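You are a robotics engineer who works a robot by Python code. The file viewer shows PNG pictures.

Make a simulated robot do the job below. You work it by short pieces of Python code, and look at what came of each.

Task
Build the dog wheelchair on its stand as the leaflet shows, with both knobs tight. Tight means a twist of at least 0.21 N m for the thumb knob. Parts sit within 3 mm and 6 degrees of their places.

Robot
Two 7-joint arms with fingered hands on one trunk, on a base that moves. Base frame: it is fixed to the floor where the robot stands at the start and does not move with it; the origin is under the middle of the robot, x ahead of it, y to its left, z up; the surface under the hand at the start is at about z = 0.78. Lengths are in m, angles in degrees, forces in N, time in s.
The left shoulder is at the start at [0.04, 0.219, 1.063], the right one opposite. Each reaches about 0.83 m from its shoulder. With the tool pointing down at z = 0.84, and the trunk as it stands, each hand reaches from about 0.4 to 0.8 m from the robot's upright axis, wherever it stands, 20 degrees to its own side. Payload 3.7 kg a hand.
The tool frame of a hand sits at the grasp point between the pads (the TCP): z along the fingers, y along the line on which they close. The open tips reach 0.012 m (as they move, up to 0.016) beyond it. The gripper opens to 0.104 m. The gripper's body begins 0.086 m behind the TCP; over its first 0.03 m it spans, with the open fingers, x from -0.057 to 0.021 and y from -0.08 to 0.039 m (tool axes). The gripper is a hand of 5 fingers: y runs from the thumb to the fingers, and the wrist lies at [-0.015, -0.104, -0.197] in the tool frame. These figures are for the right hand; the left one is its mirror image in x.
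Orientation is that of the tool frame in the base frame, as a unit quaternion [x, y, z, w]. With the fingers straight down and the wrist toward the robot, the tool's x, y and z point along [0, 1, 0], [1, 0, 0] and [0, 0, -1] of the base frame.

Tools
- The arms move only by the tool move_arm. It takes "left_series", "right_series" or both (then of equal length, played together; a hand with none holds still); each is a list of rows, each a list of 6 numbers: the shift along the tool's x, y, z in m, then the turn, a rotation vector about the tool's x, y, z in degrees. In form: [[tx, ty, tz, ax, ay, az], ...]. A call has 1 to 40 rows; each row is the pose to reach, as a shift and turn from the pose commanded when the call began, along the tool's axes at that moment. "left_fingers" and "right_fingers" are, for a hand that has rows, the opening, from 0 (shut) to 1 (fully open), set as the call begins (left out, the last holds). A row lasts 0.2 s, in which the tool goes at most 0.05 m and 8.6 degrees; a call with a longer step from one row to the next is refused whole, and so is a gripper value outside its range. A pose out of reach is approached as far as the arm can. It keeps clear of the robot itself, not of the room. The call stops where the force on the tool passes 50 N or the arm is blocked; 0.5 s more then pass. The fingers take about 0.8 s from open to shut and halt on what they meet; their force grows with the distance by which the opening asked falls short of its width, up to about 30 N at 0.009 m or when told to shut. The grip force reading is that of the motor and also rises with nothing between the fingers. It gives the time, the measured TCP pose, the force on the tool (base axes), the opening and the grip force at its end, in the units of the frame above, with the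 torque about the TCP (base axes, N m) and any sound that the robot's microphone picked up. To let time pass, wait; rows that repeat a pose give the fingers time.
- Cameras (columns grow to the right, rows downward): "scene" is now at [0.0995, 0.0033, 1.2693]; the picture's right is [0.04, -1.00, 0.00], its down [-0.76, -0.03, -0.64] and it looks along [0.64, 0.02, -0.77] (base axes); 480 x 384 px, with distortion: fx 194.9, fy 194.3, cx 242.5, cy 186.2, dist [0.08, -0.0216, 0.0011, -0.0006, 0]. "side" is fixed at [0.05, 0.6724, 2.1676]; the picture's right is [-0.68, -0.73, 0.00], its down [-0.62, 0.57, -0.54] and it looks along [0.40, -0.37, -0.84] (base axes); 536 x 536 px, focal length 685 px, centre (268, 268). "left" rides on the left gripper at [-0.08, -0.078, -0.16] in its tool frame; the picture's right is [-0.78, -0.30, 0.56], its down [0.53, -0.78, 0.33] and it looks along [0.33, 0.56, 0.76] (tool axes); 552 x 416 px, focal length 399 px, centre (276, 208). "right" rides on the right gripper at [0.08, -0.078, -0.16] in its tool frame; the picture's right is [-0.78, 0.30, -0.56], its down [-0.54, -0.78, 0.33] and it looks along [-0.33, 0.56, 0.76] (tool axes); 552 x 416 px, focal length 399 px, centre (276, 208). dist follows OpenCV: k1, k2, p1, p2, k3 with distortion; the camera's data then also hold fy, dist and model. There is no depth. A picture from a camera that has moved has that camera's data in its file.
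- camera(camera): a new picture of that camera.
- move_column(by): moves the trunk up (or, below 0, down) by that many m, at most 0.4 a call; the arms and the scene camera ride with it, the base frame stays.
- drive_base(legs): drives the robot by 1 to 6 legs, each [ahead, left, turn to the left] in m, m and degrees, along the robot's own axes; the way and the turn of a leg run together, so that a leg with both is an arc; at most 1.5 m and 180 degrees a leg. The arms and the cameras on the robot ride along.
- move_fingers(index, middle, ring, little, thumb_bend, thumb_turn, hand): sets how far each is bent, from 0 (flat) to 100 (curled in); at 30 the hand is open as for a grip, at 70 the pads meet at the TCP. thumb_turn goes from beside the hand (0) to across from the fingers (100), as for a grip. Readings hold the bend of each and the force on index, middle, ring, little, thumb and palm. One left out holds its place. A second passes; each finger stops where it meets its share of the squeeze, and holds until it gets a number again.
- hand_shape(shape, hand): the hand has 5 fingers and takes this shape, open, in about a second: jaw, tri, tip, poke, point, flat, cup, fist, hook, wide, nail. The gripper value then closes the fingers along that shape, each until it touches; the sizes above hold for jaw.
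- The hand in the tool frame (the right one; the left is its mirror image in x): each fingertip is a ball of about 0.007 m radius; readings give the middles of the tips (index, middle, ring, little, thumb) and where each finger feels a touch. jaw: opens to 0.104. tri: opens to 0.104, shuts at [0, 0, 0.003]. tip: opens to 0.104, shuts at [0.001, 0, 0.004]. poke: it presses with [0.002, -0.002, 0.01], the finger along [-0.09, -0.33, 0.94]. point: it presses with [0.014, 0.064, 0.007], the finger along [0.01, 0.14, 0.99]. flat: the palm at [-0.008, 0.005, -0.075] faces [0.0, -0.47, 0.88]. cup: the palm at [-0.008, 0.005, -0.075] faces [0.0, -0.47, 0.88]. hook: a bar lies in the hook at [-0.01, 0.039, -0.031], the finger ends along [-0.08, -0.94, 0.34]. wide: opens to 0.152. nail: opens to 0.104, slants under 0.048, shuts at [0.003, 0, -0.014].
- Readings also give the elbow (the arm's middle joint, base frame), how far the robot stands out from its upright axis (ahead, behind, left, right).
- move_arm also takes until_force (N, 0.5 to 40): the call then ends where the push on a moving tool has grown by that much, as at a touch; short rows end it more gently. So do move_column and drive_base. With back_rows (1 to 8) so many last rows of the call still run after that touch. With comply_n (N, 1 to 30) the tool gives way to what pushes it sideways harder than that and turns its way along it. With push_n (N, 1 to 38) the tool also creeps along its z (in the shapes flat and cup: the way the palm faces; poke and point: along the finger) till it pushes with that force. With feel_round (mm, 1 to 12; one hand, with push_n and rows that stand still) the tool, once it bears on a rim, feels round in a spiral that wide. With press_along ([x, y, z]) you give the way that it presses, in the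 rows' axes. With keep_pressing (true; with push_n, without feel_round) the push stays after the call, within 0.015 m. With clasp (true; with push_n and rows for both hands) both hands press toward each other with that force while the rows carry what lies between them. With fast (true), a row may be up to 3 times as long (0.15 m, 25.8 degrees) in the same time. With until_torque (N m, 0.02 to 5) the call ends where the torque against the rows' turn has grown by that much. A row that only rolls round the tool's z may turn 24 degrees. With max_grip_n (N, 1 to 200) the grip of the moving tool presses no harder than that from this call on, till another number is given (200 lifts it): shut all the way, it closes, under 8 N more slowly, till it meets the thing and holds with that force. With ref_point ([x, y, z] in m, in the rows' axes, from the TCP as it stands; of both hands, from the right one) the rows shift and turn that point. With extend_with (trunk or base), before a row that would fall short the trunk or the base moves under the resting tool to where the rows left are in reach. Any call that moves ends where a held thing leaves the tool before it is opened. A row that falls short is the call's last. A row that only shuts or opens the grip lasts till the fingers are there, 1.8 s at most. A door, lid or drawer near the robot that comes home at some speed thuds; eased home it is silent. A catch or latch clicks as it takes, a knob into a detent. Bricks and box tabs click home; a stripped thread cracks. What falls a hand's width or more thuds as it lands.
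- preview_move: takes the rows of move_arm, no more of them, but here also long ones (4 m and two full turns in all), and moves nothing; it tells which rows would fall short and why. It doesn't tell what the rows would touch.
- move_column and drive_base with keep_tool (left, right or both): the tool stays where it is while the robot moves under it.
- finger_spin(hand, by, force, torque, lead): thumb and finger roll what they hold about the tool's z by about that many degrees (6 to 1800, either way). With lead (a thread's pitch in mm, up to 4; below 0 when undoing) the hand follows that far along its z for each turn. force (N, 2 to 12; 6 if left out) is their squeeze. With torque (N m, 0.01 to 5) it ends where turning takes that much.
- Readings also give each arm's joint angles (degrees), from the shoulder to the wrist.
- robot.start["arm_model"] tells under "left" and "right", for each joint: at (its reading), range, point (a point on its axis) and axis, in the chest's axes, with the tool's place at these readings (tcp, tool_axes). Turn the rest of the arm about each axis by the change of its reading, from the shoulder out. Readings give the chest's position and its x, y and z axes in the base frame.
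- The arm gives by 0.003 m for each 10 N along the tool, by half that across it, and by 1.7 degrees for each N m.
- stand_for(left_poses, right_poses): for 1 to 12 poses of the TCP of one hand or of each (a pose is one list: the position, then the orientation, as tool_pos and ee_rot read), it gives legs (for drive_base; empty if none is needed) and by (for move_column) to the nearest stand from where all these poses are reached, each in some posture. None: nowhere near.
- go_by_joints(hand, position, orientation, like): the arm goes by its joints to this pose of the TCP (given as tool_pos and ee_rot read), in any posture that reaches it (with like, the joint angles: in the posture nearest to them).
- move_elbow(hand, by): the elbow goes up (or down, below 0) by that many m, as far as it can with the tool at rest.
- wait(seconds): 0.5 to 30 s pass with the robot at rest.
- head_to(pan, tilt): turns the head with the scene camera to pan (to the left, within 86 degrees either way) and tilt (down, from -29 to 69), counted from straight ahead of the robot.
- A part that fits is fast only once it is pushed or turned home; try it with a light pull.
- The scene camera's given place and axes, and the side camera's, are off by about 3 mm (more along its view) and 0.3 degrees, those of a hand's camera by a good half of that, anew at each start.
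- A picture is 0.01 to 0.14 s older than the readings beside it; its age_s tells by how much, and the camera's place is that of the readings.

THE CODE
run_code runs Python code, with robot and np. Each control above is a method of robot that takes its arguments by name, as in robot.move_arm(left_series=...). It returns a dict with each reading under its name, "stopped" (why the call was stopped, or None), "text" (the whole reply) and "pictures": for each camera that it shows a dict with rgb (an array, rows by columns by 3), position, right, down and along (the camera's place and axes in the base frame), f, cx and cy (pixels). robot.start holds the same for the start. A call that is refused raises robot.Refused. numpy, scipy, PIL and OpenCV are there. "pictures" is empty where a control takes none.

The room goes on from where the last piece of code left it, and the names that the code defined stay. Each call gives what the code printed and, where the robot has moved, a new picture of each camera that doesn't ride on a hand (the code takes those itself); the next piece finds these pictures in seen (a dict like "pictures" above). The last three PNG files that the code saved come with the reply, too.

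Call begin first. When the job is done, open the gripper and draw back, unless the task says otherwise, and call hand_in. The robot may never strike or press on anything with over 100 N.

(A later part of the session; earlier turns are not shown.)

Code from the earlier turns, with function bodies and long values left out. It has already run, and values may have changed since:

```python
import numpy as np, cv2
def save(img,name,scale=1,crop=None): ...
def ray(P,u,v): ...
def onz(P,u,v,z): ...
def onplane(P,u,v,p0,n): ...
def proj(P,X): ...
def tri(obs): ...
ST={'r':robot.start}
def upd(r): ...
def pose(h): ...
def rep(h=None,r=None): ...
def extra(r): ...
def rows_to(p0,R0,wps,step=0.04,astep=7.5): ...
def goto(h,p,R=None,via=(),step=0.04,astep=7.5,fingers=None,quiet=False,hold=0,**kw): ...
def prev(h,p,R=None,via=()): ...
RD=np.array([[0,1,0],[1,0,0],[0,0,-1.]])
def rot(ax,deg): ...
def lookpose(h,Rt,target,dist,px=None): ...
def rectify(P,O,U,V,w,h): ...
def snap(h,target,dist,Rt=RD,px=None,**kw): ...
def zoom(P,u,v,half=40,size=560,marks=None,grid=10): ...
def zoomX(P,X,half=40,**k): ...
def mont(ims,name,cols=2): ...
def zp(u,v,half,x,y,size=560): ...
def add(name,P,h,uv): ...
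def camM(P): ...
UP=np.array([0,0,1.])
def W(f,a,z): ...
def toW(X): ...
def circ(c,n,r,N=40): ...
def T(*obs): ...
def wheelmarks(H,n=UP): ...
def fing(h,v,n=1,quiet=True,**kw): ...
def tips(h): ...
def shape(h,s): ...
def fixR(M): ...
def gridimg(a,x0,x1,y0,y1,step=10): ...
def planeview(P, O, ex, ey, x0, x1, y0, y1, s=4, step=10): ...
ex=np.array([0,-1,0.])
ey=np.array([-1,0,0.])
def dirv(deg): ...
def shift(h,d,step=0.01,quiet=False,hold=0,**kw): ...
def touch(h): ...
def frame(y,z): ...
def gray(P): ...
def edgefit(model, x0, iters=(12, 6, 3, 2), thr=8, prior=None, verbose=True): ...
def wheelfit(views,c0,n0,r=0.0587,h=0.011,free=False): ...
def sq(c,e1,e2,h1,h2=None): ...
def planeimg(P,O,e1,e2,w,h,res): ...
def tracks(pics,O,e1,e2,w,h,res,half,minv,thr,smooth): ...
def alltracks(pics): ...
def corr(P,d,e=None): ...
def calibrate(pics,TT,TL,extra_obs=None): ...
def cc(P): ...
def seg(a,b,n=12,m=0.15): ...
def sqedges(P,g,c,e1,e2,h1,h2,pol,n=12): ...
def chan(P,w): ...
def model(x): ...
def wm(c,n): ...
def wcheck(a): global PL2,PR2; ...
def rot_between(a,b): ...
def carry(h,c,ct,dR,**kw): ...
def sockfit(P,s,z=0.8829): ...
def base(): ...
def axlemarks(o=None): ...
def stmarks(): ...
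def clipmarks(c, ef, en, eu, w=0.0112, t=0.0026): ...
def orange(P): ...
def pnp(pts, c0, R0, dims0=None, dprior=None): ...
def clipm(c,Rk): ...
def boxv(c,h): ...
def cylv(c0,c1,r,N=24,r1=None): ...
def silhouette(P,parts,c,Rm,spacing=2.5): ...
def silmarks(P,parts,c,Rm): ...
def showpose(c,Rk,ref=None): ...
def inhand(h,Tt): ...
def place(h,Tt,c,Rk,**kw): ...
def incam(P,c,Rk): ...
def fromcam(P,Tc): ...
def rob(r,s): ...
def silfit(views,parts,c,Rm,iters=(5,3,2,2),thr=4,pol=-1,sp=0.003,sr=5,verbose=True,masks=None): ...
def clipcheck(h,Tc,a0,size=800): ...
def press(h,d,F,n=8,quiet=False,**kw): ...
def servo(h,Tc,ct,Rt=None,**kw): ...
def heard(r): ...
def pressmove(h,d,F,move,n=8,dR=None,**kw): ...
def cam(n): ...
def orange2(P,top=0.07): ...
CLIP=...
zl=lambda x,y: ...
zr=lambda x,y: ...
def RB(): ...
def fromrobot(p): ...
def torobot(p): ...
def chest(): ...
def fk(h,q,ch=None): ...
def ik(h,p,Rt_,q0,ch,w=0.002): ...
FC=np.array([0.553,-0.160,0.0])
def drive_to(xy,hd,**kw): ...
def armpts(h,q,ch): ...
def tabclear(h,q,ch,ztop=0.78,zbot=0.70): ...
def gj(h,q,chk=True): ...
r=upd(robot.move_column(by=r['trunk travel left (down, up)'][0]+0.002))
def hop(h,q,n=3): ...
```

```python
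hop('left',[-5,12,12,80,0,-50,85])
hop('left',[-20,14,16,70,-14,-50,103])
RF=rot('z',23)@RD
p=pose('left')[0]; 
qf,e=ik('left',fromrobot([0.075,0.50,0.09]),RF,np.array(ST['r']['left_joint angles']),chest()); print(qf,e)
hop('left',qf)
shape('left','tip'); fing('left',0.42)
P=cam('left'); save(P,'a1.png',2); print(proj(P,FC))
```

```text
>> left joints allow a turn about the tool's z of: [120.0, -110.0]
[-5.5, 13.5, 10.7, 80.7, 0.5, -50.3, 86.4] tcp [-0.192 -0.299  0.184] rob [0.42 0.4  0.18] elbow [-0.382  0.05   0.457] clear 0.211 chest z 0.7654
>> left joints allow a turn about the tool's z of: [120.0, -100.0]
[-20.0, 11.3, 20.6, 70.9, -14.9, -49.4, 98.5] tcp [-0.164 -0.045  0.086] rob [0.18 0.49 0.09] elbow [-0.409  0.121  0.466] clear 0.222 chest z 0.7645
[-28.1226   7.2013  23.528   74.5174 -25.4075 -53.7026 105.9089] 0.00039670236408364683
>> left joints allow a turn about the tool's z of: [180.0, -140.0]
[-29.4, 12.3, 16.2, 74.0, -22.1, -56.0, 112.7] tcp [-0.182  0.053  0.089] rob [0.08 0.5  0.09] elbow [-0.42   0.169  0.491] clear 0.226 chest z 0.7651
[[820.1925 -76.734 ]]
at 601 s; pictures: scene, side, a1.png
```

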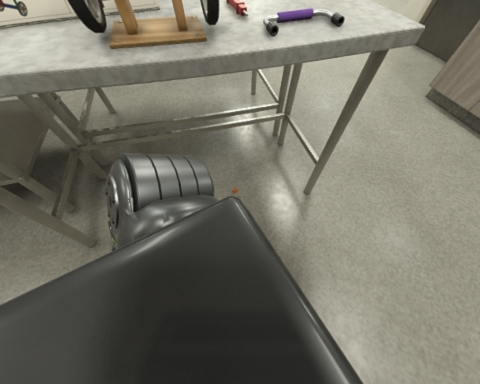

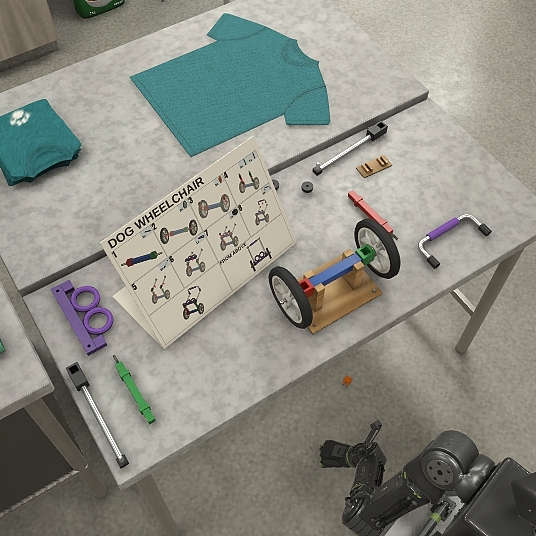

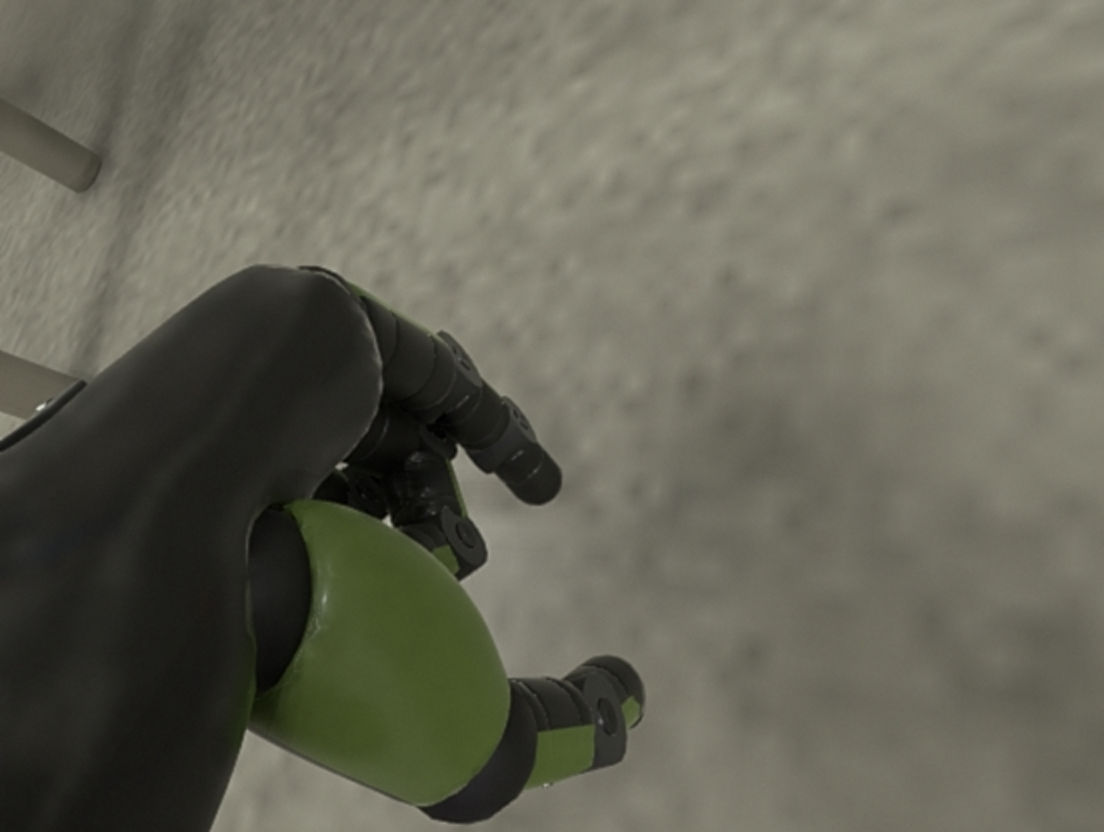

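```python
b=toW(RB()[0])
drive_to(W(b[0]+0.12,b[1]-0.21,0),base()[2])
b=toW(RB()[0])
drive_to(W(-0.50,b[1],0),base()[2])
print(tabclear('left',ST['r']['left_joint angles'],chest())); rep('left')
P=cam('left'); save(P,'a1.png',2); print(proj(P,FC))
save(planeview(P,FC+UP*0.005,ex,ey,-60,60,-60,60,s=6),'a2.png')
```

```text
base [-0.0308, -0.1106, -85.5] [-0.5551 -0.212   0.    ] [0.628, 0.479, 0.545, 0.339] None
base [0.021, -0.1173, -85.6] [-0.5029 -0.2094  0.    ] [0.628, 0.479, 0.545, 0.339] None
0.04983872453057035
left pos [ 0.5173 -0.1556  0.0882] q [0.551, 0.835, 0.0, 0.0] F [-0.8, 0.1, -0.5] M [0.03, 0.01, 0.03] gap 0.0443 grip 0.1 ff [0.0, 0.1, 0.1, 0.0, 0.1, 0.1] J [-29.4, 12.3, 16.1, 73.9, -22.1, -56.0, 112.6]
[[361.2081 257.7763]]
at 605 s; pictures: scene, side, a1.png, a2.png
```

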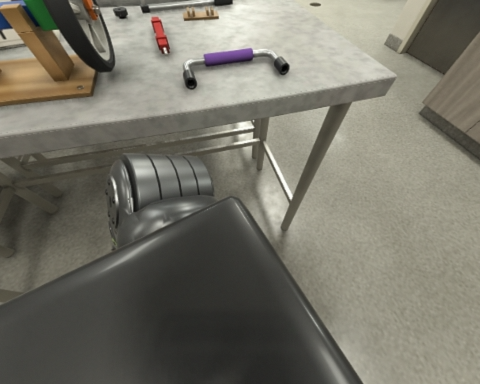

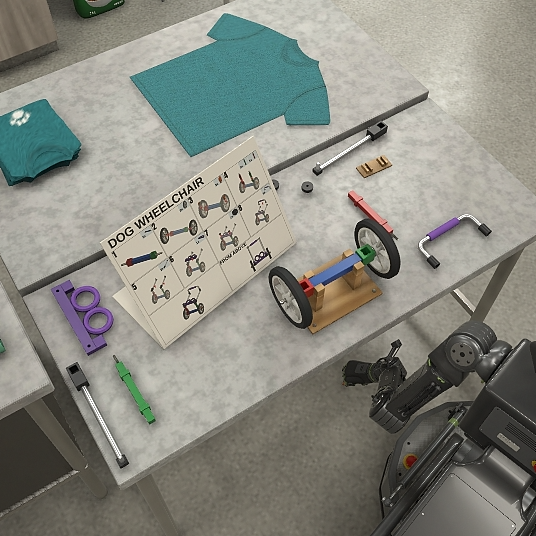

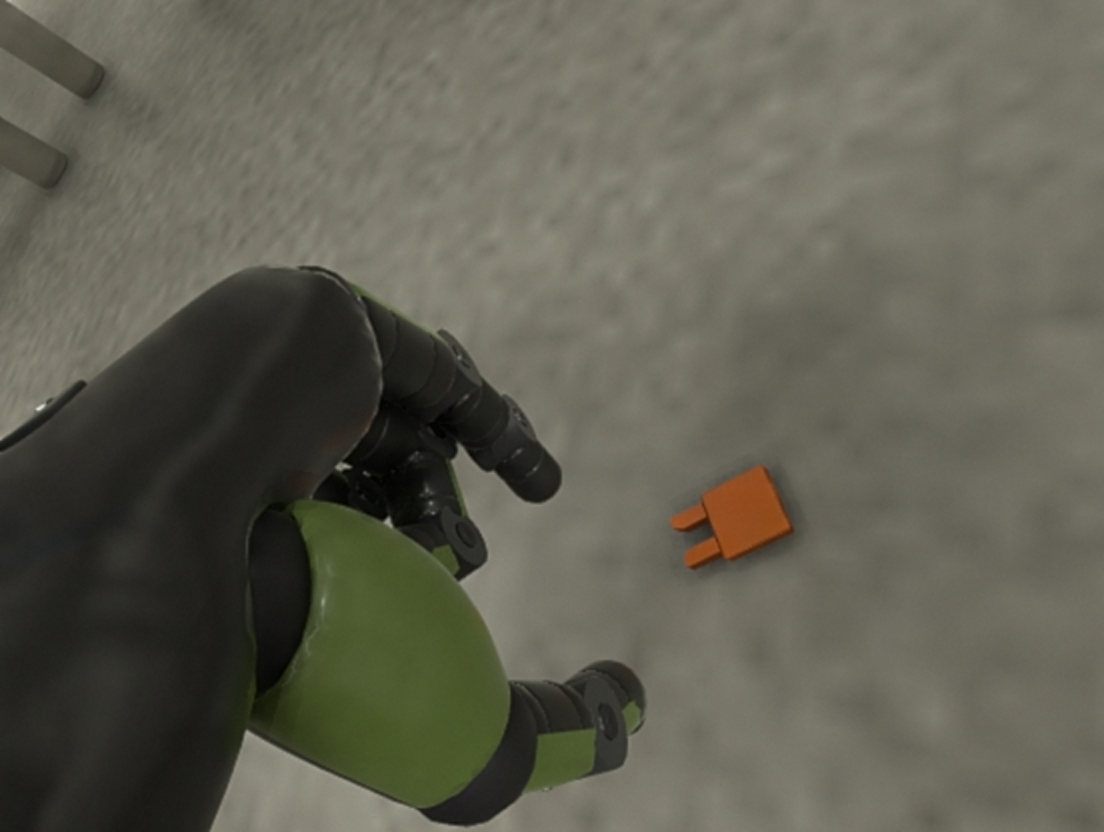

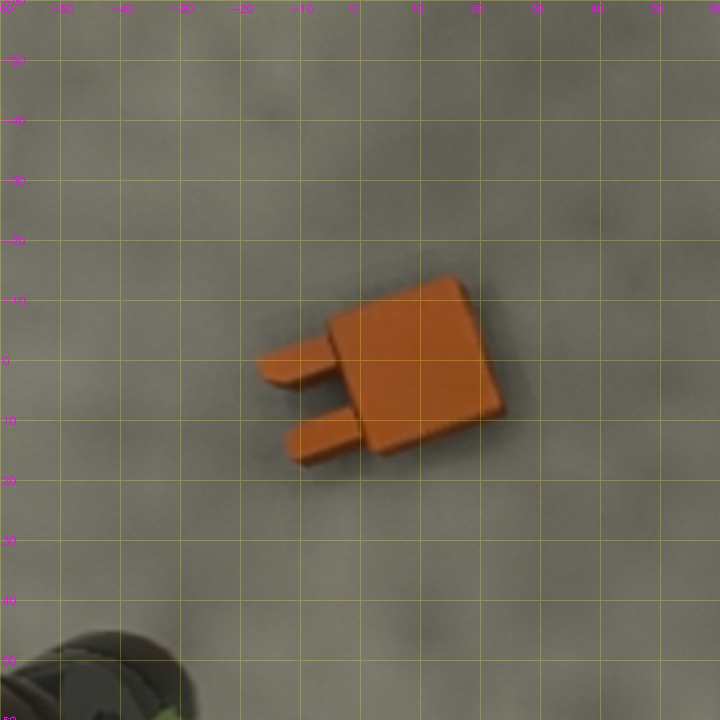

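```python
import inspect
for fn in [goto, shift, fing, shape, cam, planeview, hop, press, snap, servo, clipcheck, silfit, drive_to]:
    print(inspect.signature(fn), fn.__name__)
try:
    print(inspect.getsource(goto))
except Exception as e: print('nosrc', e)
P=cam('left')
from PIL import Image
Image.fromarray(P['rgb']).resize((1104,832)).save('a.png')
print(pose('left'))
print(ST['r']['text'][:3000])
```

```text
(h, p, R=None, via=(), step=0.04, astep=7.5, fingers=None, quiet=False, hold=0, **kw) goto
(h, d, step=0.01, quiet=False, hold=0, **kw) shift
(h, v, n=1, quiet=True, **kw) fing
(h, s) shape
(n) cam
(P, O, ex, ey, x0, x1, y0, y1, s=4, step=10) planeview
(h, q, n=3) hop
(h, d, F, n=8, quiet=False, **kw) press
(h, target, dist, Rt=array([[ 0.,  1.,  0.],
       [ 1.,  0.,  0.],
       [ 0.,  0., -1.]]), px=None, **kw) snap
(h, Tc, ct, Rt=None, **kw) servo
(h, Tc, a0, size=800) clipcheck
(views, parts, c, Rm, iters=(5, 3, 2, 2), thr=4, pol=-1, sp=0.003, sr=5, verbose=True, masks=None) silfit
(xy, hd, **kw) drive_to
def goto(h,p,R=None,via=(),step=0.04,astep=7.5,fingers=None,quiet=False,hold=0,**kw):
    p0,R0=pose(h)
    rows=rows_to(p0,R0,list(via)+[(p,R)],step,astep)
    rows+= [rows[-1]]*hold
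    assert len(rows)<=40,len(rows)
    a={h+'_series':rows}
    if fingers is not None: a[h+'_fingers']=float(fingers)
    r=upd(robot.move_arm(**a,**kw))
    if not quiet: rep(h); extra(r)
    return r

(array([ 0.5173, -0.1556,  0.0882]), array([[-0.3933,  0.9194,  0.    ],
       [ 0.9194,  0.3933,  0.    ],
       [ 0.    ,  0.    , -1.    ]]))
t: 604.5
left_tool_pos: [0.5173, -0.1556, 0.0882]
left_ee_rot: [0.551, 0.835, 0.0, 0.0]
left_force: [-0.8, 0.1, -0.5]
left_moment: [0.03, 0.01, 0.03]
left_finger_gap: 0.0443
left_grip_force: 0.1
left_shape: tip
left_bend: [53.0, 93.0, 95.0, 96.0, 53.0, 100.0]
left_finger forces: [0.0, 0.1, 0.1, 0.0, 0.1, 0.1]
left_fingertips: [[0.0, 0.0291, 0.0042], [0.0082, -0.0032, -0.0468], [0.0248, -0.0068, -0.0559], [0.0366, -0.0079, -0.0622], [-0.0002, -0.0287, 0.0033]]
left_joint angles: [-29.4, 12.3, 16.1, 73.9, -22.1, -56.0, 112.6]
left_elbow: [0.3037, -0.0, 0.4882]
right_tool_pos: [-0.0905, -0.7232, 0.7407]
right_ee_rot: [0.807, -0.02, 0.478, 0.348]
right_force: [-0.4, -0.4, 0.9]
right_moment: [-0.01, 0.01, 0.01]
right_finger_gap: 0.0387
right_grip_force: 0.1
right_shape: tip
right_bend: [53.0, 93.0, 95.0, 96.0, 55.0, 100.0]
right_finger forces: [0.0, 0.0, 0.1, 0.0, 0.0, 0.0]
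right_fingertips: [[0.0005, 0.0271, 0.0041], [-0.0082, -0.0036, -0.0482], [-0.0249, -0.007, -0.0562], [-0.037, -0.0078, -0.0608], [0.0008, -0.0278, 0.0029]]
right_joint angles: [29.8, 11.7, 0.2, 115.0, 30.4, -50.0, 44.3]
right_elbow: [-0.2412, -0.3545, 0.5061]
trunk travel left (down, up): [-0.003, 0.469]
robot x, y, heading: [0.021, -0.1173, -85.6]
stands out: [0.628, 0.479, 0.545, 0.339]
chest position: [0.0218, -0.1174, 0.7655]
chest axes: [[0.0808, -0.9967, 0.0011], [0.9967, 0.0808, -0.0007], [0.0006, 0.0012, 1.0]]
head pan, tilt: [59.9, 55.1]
at 605 s; pictures: a.png
```

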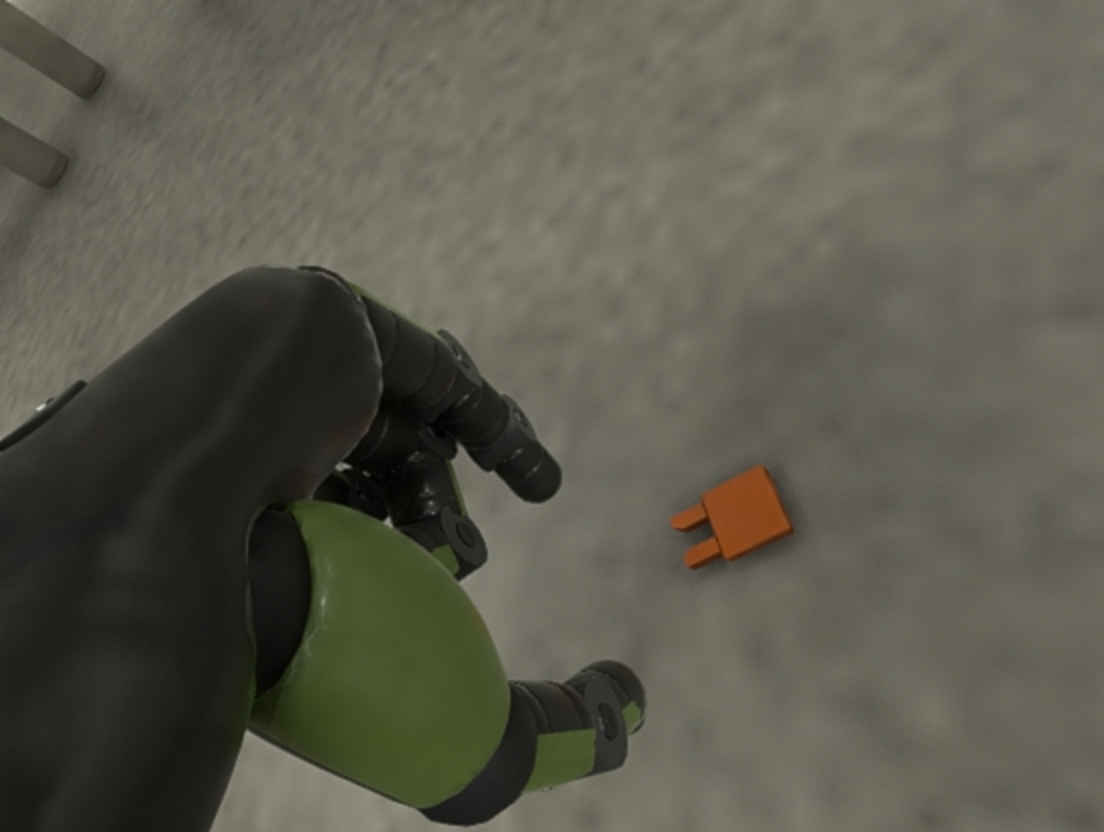

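```python
yw=19.5
yv=dirv(yw) if callable(dirv) else None
print(yv)
```

```text
[0.9426 0.3338 0.    ]
at 605 s; pictures: none, as the robot has not moved
```

```python
Rk0=frame(UP,dirv(109+180))
cF,RF=silfit([(P,orange(P))],CLIP,np.array([0.5557,-0.180,0.0026]),Rk0,sp=[0.003,0.003,0.0002],sr=[0.3,0.3,5])
print(cF,RF, np.degrees(np.arctan2(-RF[1,2],-RF[0,2])))
save(zoomX(P,cF-RF[:,2]*0.018,45,size=800,marks=silmarks(P,CLIP,cF,RF)),'a.png')
```

```text
sil n [69] med 0.23
[ 0.5563 -0.1795  0.0026] [[ 0.9474  0.0003  0.3201]
 [ 0.3201  0.0002 -0.9474]
 [-0.0004  1.      0.0001]] 108.66686303136886
at 605 s; pictures: a.png
```

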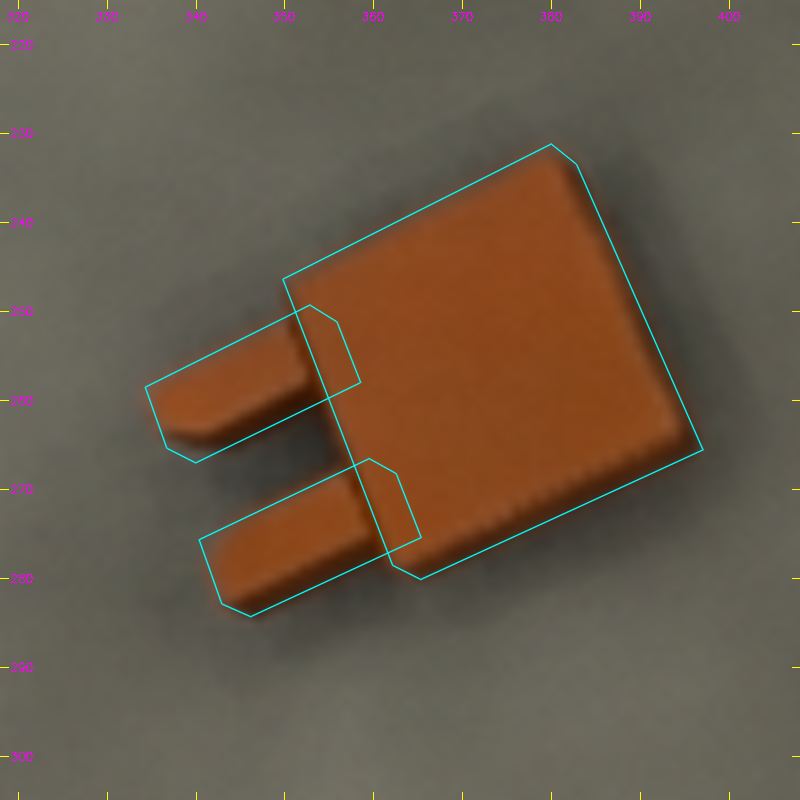

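```python
r=shape('left','nail'); r=fing('left',0.034/0.104,n=2); rep('left'); touch('left')
Rg=rot('z',18.7)@RD
pg=cF-RF[:,2]*0.008
tp=tips('left'); mid=(tp[0]+tp[4])/2; print(mid)
pt=np.array([pg[0],pg[1],0.035])-Rg@np.array([mid[0],mid[1],0])
r=goto('left',pt,Rg,step=0.015,hold=1)
P=cam('left'); save(P,'a.png',2)
```

```text
left pos [ 0.5176 -0.1557  0.0884] q [0.551, 0.835, -0.001, 0.001] F [0.9, 0.5, -0.2] M [0.07, 0.03, 0.01] gap 0.0344 grip 0.1 ff [0.0, 0.1, 0.1, 0.1, 0.0, 0.0] J [-29.4, 12.3, 16.1, 73.9, -22.1, -56.0, 112.6]
[] [[-1.0, 23.9, -13.7], [9.4, -3.4, -47.2], [25.1, -6.7, -54.7], [36.1, -7.6, -61.9], [-1.6, -25.2, -15.7]]
[-0.0013 -0.0006 -0.0147]
left pos [ 0.5545 -0.1698  0.0333] q [0.583, 0.812, 0.0, 0.0] F [0.1, -0.6, 0.2] M [0.0, -0.01, 0.02] gap 0.0345 grip 0.1 ff [0.1, 0.1, 0.1, 0.1, 0.1, 0.0] J [-16.7, 16.6, 14.0, 47.6, -26.9, -40.8, 115.7]
>> left joints allow a turn about the tool's z of: [40.0, -50.0]
at 609 s; pictures: scene, side, a.png
```

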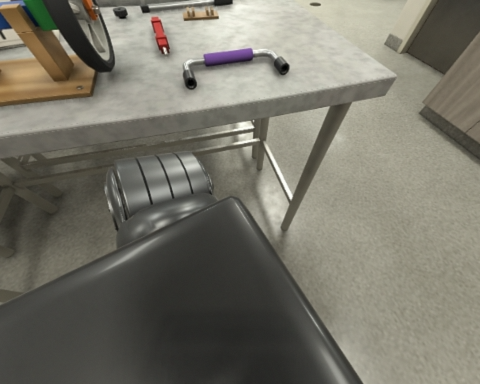

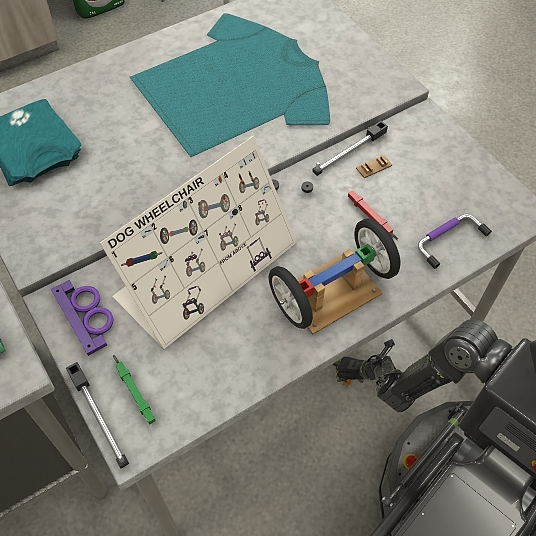

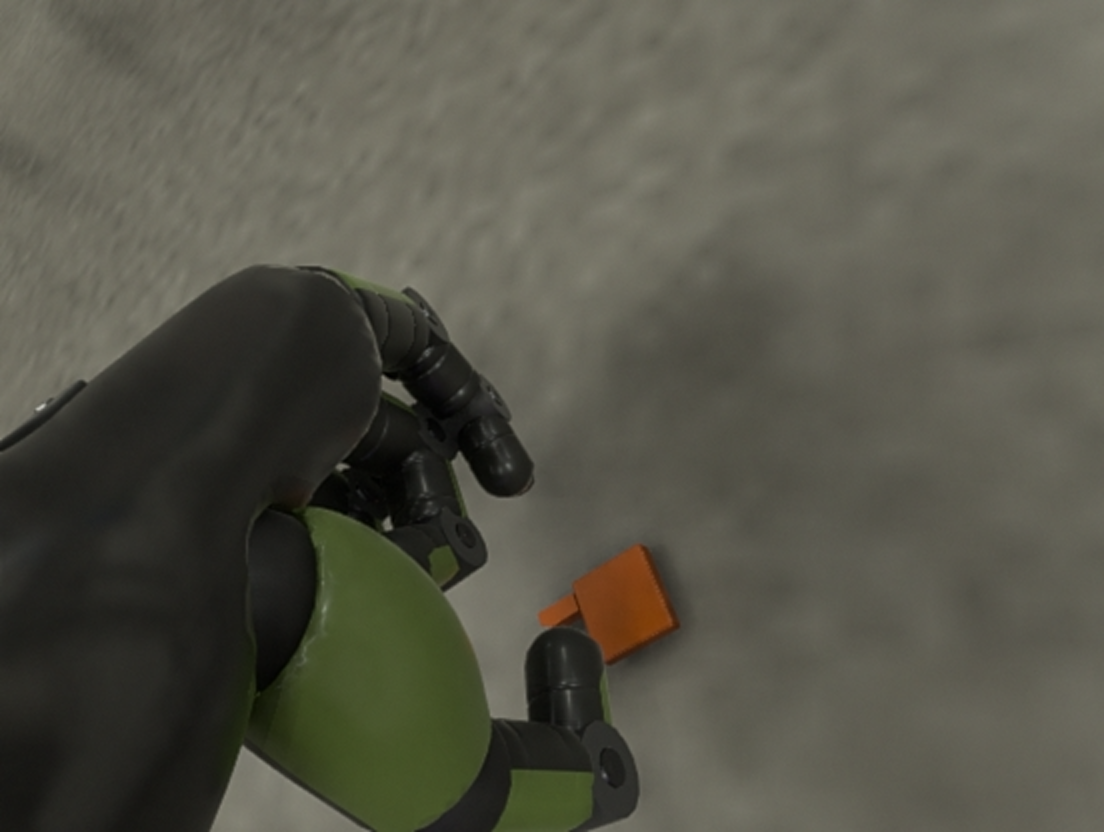

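```python
cF,RF=silfit([(P,orange(P))],CLIP,cF,RF,sp=[0.003,0.003,0.0002],sr=[0.3,0.3,5])
print(cF, np.degrees(np.arctan2(-RF[1,2],-RF[0,2])))
p,R=pose('left'); tp=tips('left'); print('tips',[p+R@tp[i] for i in (0,4)],'mid',p+R@(tp[0]+tp[4])/2,'want',cF-RF[:,2]*0.008)
print(robot.preview_move(left_series=[[0,0,0.02,0,0,0],[0,0,0.045,0,0,0]])['text'][:600])
print(tabclear('left',ST['r']['left_joint angles'],chest()))
```

```text
sil n [65] med 0.24
[ 0.5575 -0.18    0.0026] 108.86049065687278
tips [array([ 0.5775, -0.1631,  0.047 ]), array([ 0.5311, -0.1794,  0.049 ])] mid [ 0.5543 -0.1712  0.048 ] want [ 0.5549 -0.1724  0.0025]
left hand would fall short: row 2 (row 2: the arm is stretched; short by 0.005 m and 0.0 degrees; no clear posture reaches the last pose from here; with extend_with the robot looks for a place from which the rows are in reach)
left fingertips at the last pose, as now bent (base frame): [[0.578, -0.164, 0.004], [0.548, -0.162, 0.037], [0.54, -0.148, 0.045], [0.536, -0.138, 0.052], [0.532, -0.179, 0.005]]
0.040204639984631724
at 609 s; pictures: scene, side
```

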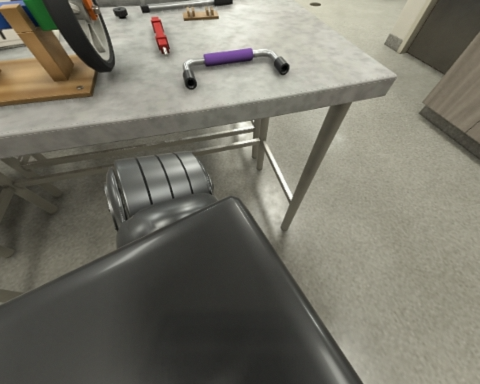

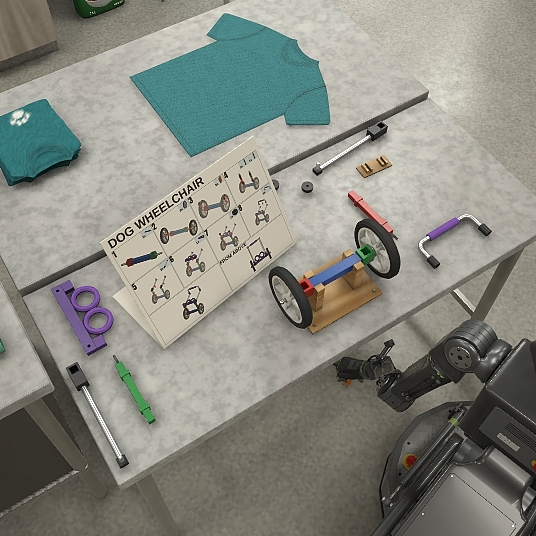

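```python
r=upd(robot.drive_base(legs=[[0.02,0.012,0]],keep_tool='left')); extra(r); rep('left'); print(base())
print(robot.preview_move(left_series=[[0,0,0.02,0,0,0],[0,0,0.045,0,0,0]])['text'][:600])
print(tabclear('left',ST['r']['left_joint angles'],chest()))
P=cam('left')
cF,RF=silfit([(P,orange(P))],CLIP,cF,RF,sp=[0.003,0.003,0.0002],sr=[0.3,0.3,5])
print(cF, np.degrees(np.arctan2(-RF[1,2],-RF[0,2])))
p,R=pose('left'); tp=tips('left'); print('tips',[p+R@tp[i] for i in (0,4)],'mid',p+R@(tp[0]+tp[4])/2,'want',cF-RF[:,2]*0.008)
```

```text
left pos [ 0.5542 -0.1691  0.0354] q [0.582, 0.813, 0.0, 0.0] F [-0.1, 0.2, 0.3] M [0.02, 0.01, -0.01] gap 0.0345 grip 0.0 ff [0.1, 0.0, 0.0, 0.1, 0.0, 0.1] J [-20.2, 15.1, 14.4, 50.7, -28.3, -40.7, 117.3]
[0.0346, -0.139, -85.6]
every row is in reach
left fingertips at the last pose, as now bent (base frame): [[0.579, -0.163, 0.003], [0.549, -0.161, 0.036], [0.541, -0.147, 0.044], [0.536, -0.137, 0.051], [0.532, -0.179, 0.004]]
0.02716001811274632
sil n [67] med 0.25
[ 0.5571 -0.1811  0.0025] 108.90261757679158
tips [array([ 0.5771, -0.1623,  0.0491]), array([ 0.5309, -0.1787,  0.0511])] mid [ 0.554  -0.1705  0.0501] want [ 0.5545 -0.1736  0.0025]
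at 610 s; pictures: scene, side
```

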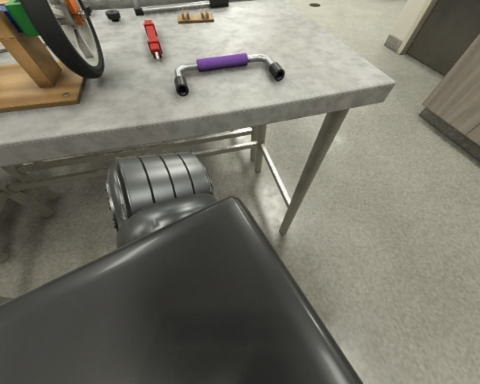

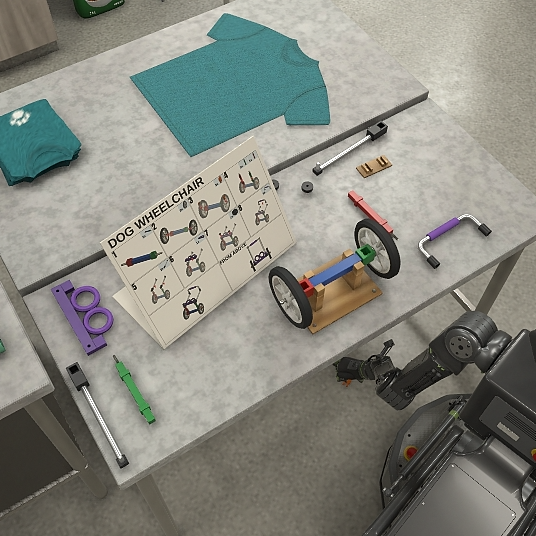

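```python
want=cF-RF[:,2]*0.008; mid=p+R@(tp[0]+tp[4])/2
d=want-mid; d[2]=0
r=shift('left',d,hold=0,quiet=True)
r=shift('left',[0,0,-0.033],step=0.008,hold=1,until_force=4)
P=cam('left')
cF,RF=silfit([(P,orange(P))],CLIP,cF,RF,sp=[0.003,0.003,0.0002],sr=[0.3,0.3,5])
p,R=pose('left'); tp=tips('left'); print('tips',[p+R@tp[i] for i in (0,4)],'mid',p+R@(tp[0]+tp[4])/2,'want',cF-RF[:,2]*0.008)
save(zoomX(P,cF-RF[:,2]*0.012,80,size=800,marks=silmarks(P,CLIP,cF,RF)+[p+R@tp[0],p+R@tp[4]]),'a.png')
```

```text
left pos [ 0.5559 -0.1716  0.0017] q [0.582, 0.813, -0.001, 0.001] F [-0.3, -0.8, -0.6] M [0.01, 0.02, 0.01] gap 0.0345 grip 0.2 ff [0.0, 0.0, 0.0, 0.0, 0.1, 0.0] J [-10.1, 16.0, 12.6, 30.2, -38.6, -31.8, 128.1]
>> left joints allow a turn about the tool's z of: [40.0, -20.0]
sil n [77] med 0.23
tips [array([ 0.5788, -0.1648,  0.0154]), array([ 0.5326, -0.1812,  0.0174])] mid [ 0.5557 -0.173   0.0164] want [ 0.5551 -0.1731  0.0025]
at 613 s; pictures: scene, side, a.png
```

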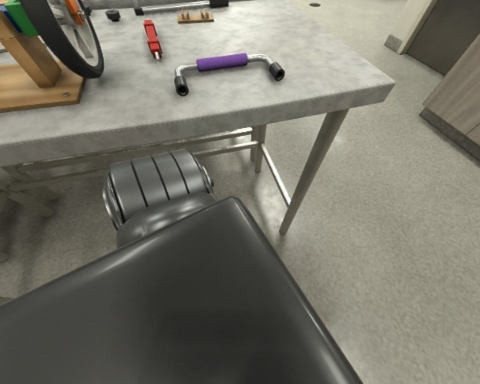

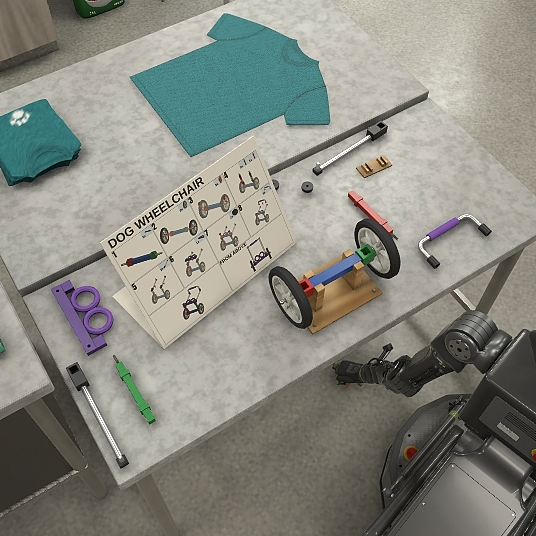

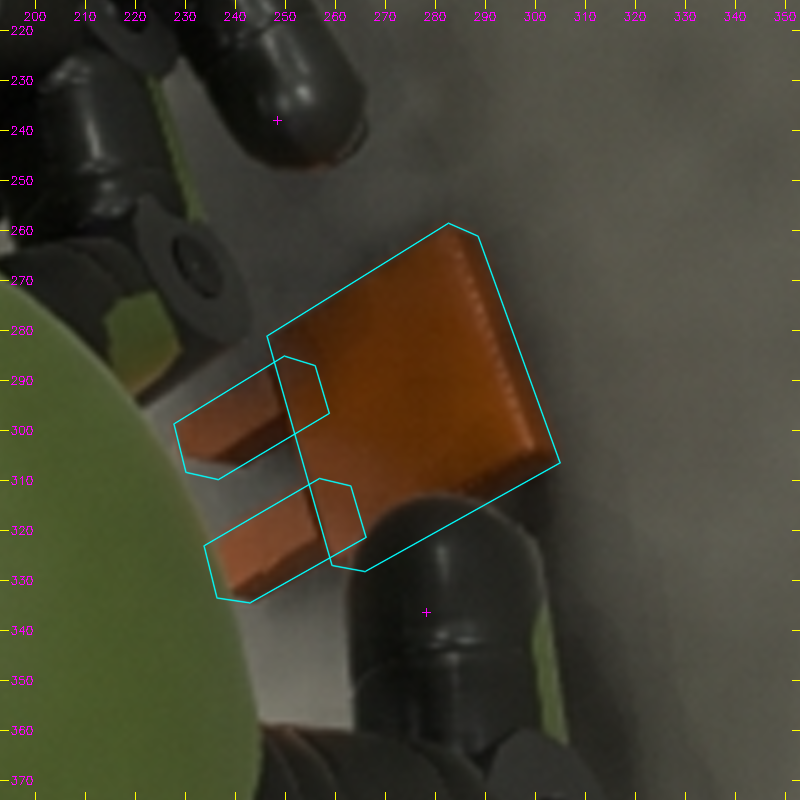

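```python
r=shift('left',[0,0,-0.004],step=0.004,quiet=True)
r=upd(robot.move_arm(left_series=[[0]*6]*8,push_n=3)); rep('left'); extra(r); touch('left')
p,R=pose('left'); tp=tips('left'); print('tips',[p+R@tp[i] for i in (0,4)])
```

```text
left pos [ 0.5555 -0.1719 -0.0069] q [0.583, 0.813, 0.001, 0.0] F [-1.9, 2.0, 4.4] M [-0.02, -0.02, 0.02] gap 0.0332 grip 0.1 ff [3.8, 0.0, 0.0, 0.2, 0.9, 0.0] J [-5.0, 16.9, 10.4, 19.6, -45.1, -28.1, 136.3]
>> left joints allow a turn about the tool's z of: [30.0, -10.0]
['left_touch: [[-0.0054, 0.02, -0.0067], -, -, -, [-0.0002, -0.0241, -0.0076]]'] [[-2.3, 22.6, -13.8], [9.4, -3.4, -47.2], [25.1, -6.7, -54.7], [36.1, -7.6, -61.9], [-1.6, -25.2, -15.7]]
tips [array([ 0.5776, -0.1669,  0.0069]), array([ 0.5321, -0.1815,  0.0088])]
at 616 s; pictures: scene, side
```

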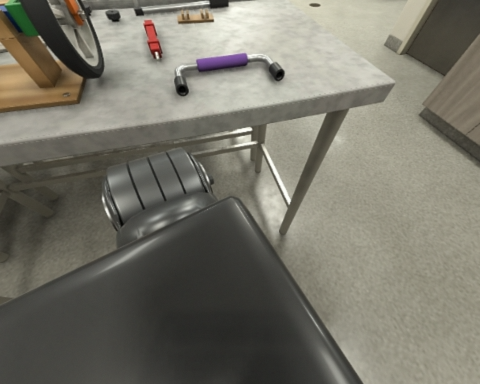

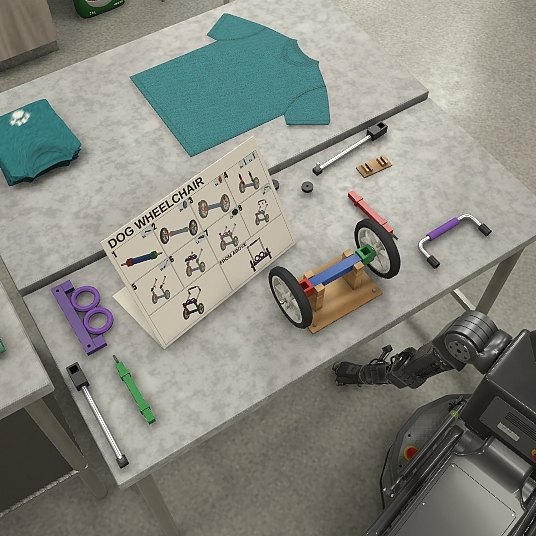

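```python
r=upd(robot.move_arm(left_series=[[0]*6]*6,left_fingers=0.0,max_grip_n=5,push_n=3)); rep('left'); extra(r); touch('left')
P=cam('left')
p,R=pose('left'); tp=tips('left'); print('tips',[p+R@tp[i] for i in (0,4)])
save(zoomX(P,cF-RF[:,2]*0.012,80,size=800,marks=silmarks(P,CLIP,cF,RF)+[p+R@tp[0],p+R@tp[4]]),'a.png')
```

```text
left pos [ 0.5549 -0.1712 -0.0089] q [0.583, 0.813, 0.0, 0.0] F [-2.8, -0.3, 8.2] M [-0.02, -0.02, 0.04] gap 0.0203 grip 5.0 ff [8.7, 0.0, 0.0, 0.0, 9.0, 0.0] J [-4.5, 17.0, 10.1, 18.7, -45.5, -27.7, 136.9]
>> left joints allow a turn about the tool's z of: [30.0, -10.0]
['left_touch: [[-0.0023, 0.0128, -0.0101], -, -, -, [-0.0007, -0.0124, -0.0089]]'] [[-2.6, 16.0, -14.3], [8.5, -3.7, -54.7], [24.2, -6.6, -62.1], [36.4, -6.3, -68.0], [-2.1, -19.7, -14.2]]
tips [array([ 0.5709, -0.1685,  0.0054]), array([ 0.5369, -0.1795,  0.0053])]
at 618 s; pictures: scene, side, a.png
```

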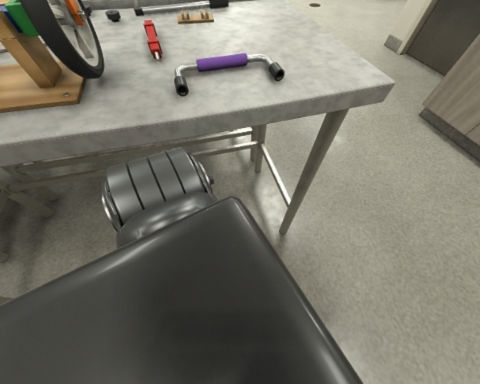

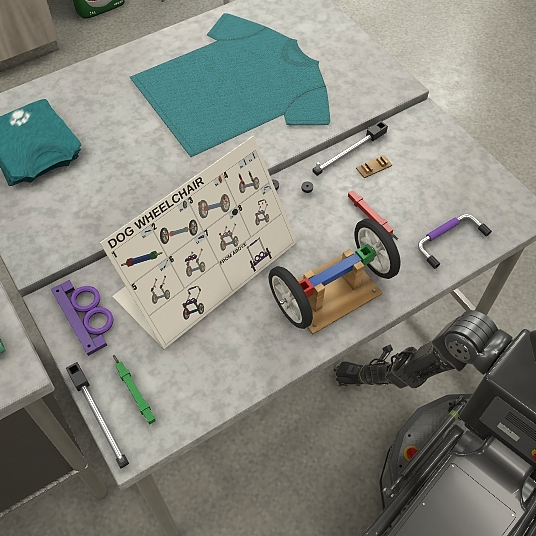

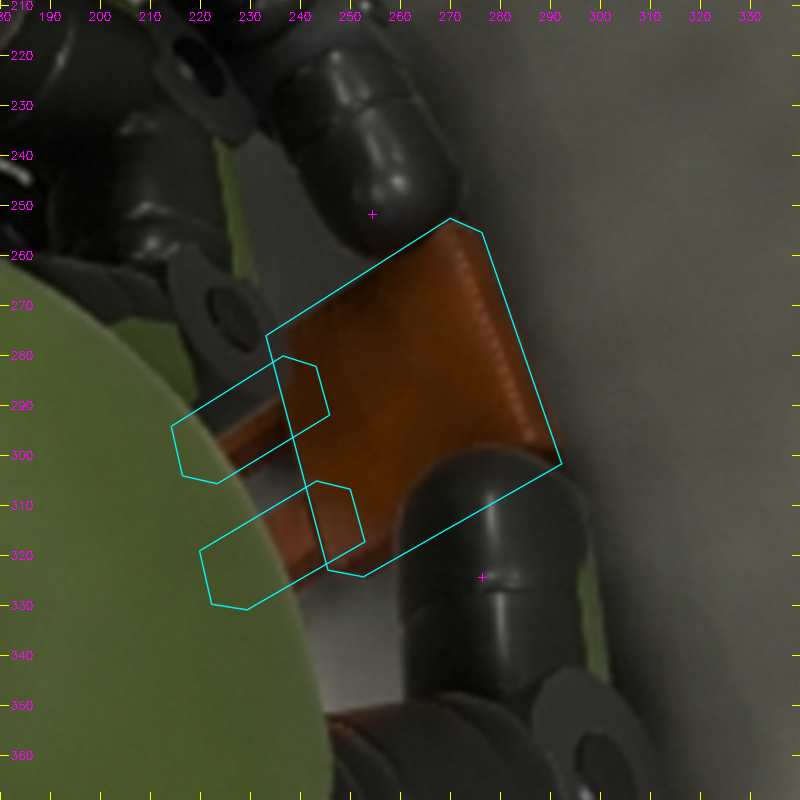

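```python
r=shift('left',[0,0,0.024],step=0.008,hold=1); touch('left')
P=cam('left')
p,R=pose('left'); tp=tips('left')
c1=cF+np.array([0,0,0.021])
save(zoomX(P,c1-RF[:,2]*0.012,80,size=800,marks=silmarks(P,CLIP,c1,RF)+[p+R@tp[0],p+R@tp[4]]),'a.png')
```

```text
left pos [ 0.5548 -0.17    0.0166] q [0.583, 0.813, -0.001, -0.001] F [0.0, -0.2, -0.2] M [-0.02, 0.01, 0.02] gap 0.0195 grip 4.8 ff [4.5, 0.0, 0.0, 0.0, 4.5, 0.0] J [-15.2, 15.1, 14.6, 41.0, -33.1, -36.3, 121.1]
>> left joints allow a turn about the tool's z of: [30.0, -40.0]
['left_touch: [[-0.0009, 0.0114, -0.0111], -, -, -, [-0.0002, -0.0125, -0.0099]]'] [[-2.6, 16.0, -14.3], [9.0, -1.9, -57.4], [24.9, -5.6, -63.1], [36.7, -5.6, -69.0], [-2.2, -18.1, -15.3]]
at 619 s; pictures: scene, side, a.png
```

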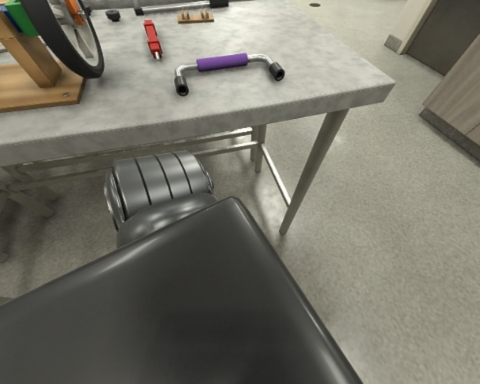

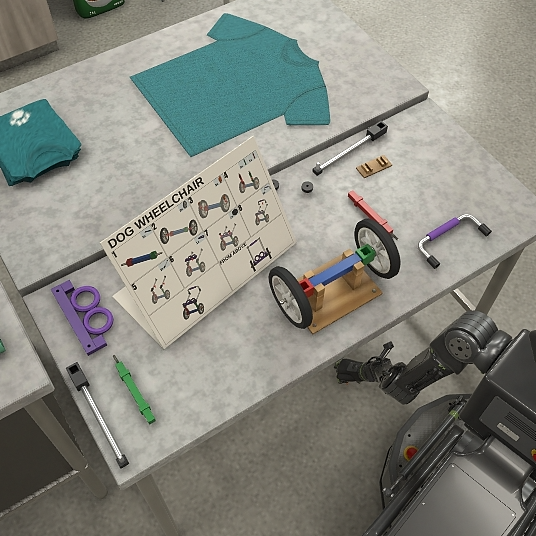

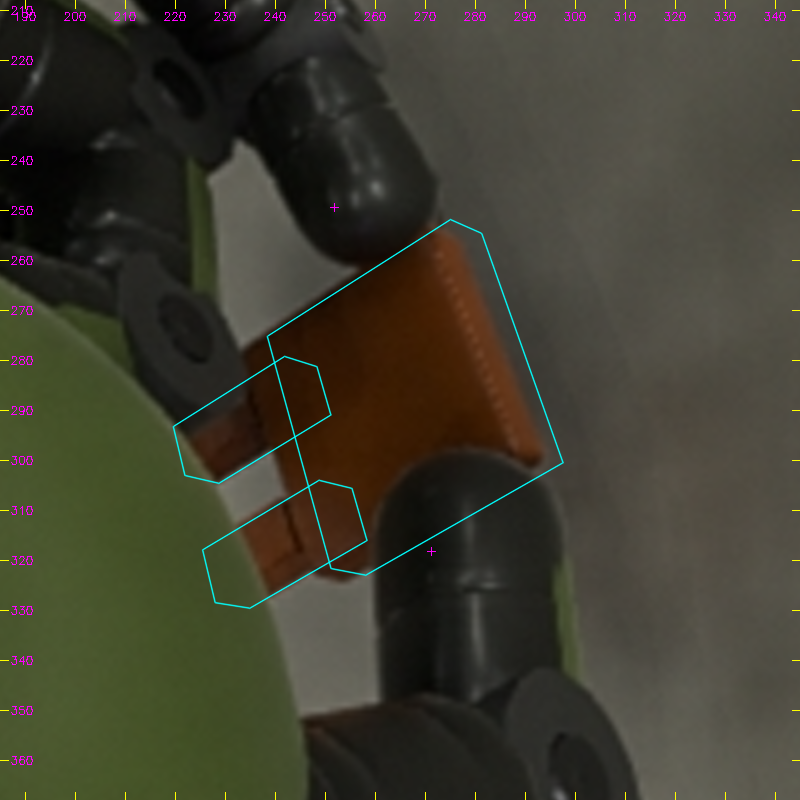

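```python
r=goto('left',np.array([0.525,-0.165,0.09]),None,step=0.012); 
o,Rb_=RB(); tgt=W(-0.68,-0.02,0); d=Rb_.T@(tgt-o); print(d)
r=upd(robot.drive_base(legs=[[0,0.0-0.10,0]])); extra(r); rep('left'); print(toW(RB()[0]))
r=drive_to(tgt[:2],base()[2]); rep('left')
P=cam('left'); save(P,'a.png',1.5)
```

```text
left pos [ 0.5259 -0.167   0.0896] q [0.583, 0.813, 0.0, 0.0] F [-0.4, -0.1, 0.0] M [-0.03, -0.01, 0.0] gap 0.0195 grip 5.0 ff [4.5, 0.1, 0.0, 0.1, 4.5, 0.0] J [-32.2, 12.7, 14.5, 75.6, -23.1, -53.5, 112.4]
>> left joints allow a turn about the tool's z of: [350.0, -140.0]
[-0.2504 -0.1356  0.    ]
left pos [ 0.4246 -0.1748  0.0897] q [0.583, 0.813, -0.001, -0.001] F [-0.8, -0.1, 0.2] M [0.01, -0.01, 0.0] gap 0.0195 grip 4.9 ff [4.5, 0.0, 0.0, 0.0, 4.5, 0.0] J [-32.2, 12.6, 14.5, 75.7, -23.2, -53.5, 112.3]
[-0.5829 -0.2533  0.    ]
base [-0.124, 0.1048, -85.5] [-0.6848 -0.0164  0.    ] [0.628, 0.479, 0.546, 0.339] None
left pos [0.3698 0.0737 0.0906] q [0.583, 0.813, -0.001, -0.001] F [-0.6, 0.0, 0.5] M [0.01, 0.01, 0.02] gap 0.0195 grip 5.2 ff [4.5, 0.0, 0.1, 0.0, 4.4, 0.0] J [-32.2, 12.6, 14.5, 75.7, -23.2, -53.5, 112.3]
at 624 s; pictures: scene, side, a.png
```

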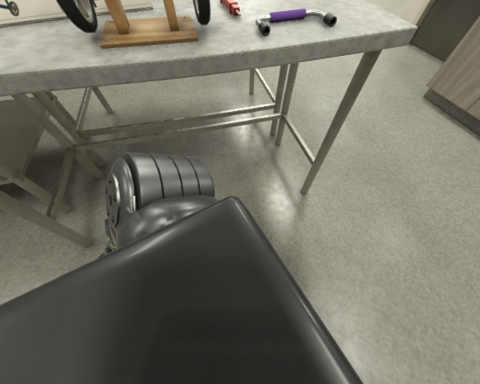

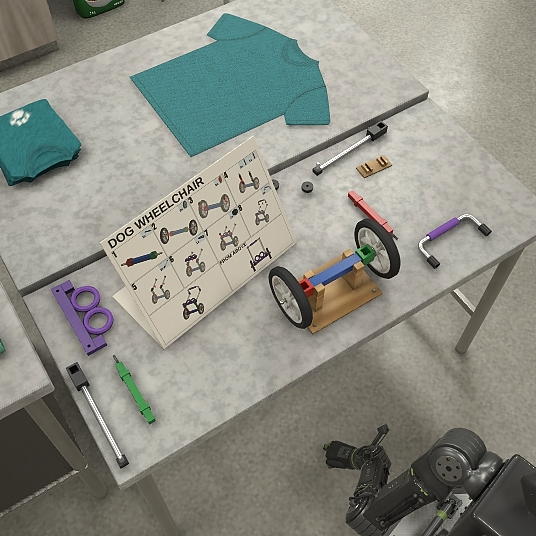

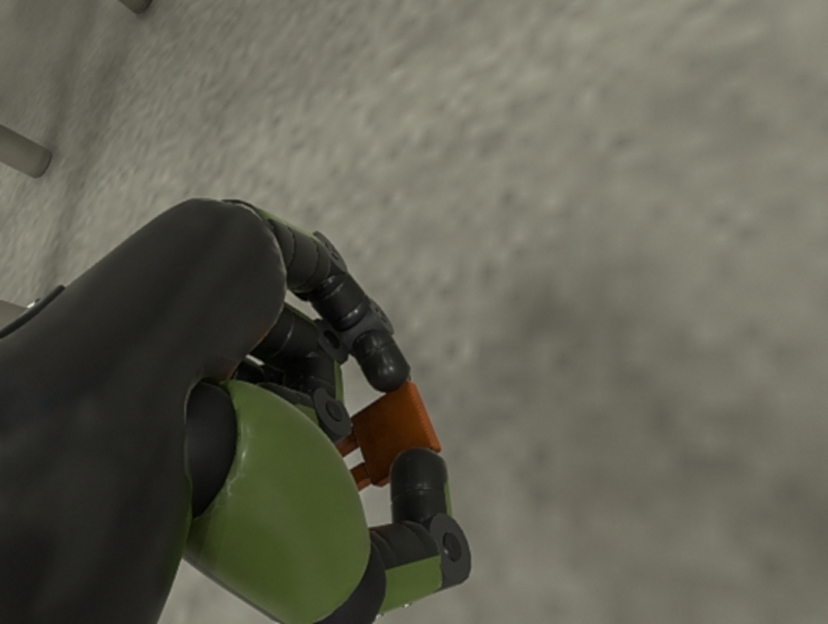

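```python
qs=[[-20,14,16,70,-14,-50,103],[-5,12,12,80,0,-50,85],[15,14,10,95,12,-58,65],[30,12,5,110,22,-75,45],[42,9,3,125,32,-93,28]]
ch=chest()
for q in qs:
    p_,R_,_=fk('left',np.array(q,float),ch); print(q,toW(p_).round(3),torobot(p_).round(2),'clear',round(tabclear('left',q,ch),3),'z',R_[:,2].round(2))
```

```text
[-20, 14, 16, 70, -14, -50, 103] [-0.167 -0.069  0.084] [0.18 0.49 0.08] clear 0.22 z [-0.11 -0.15 -0.98]
[-5, 12, 12, 80, 0, -50, 85] [-0.198 -0.316  0.183] [0.41 0.4  0.18] clear 0.218 z [-0.32 -0.43 -0.85]
[15, 14, 10, 95, 12, -58, 65] [-0.204 -0.504  0.438] [0.59 0.34 0.44] clear 0.097 z [-0.42 -0.62 -0.67]
[30, 12, 5, 110, 22, -75, 45] [-0.309 -0.538  0.625] [0.6  0.23 0.62] clear 0.075 z [-0.52 -0.54 -0.66]
[42, 9, 3, 125, 32, -93, 28] [-0.403 -0.484  0.746] [0.52 0.15 0.75] clear 0.137 z [-0.49 -0.49 -0.72]
at 624 s; pictures: none, as the robot has not moved
```

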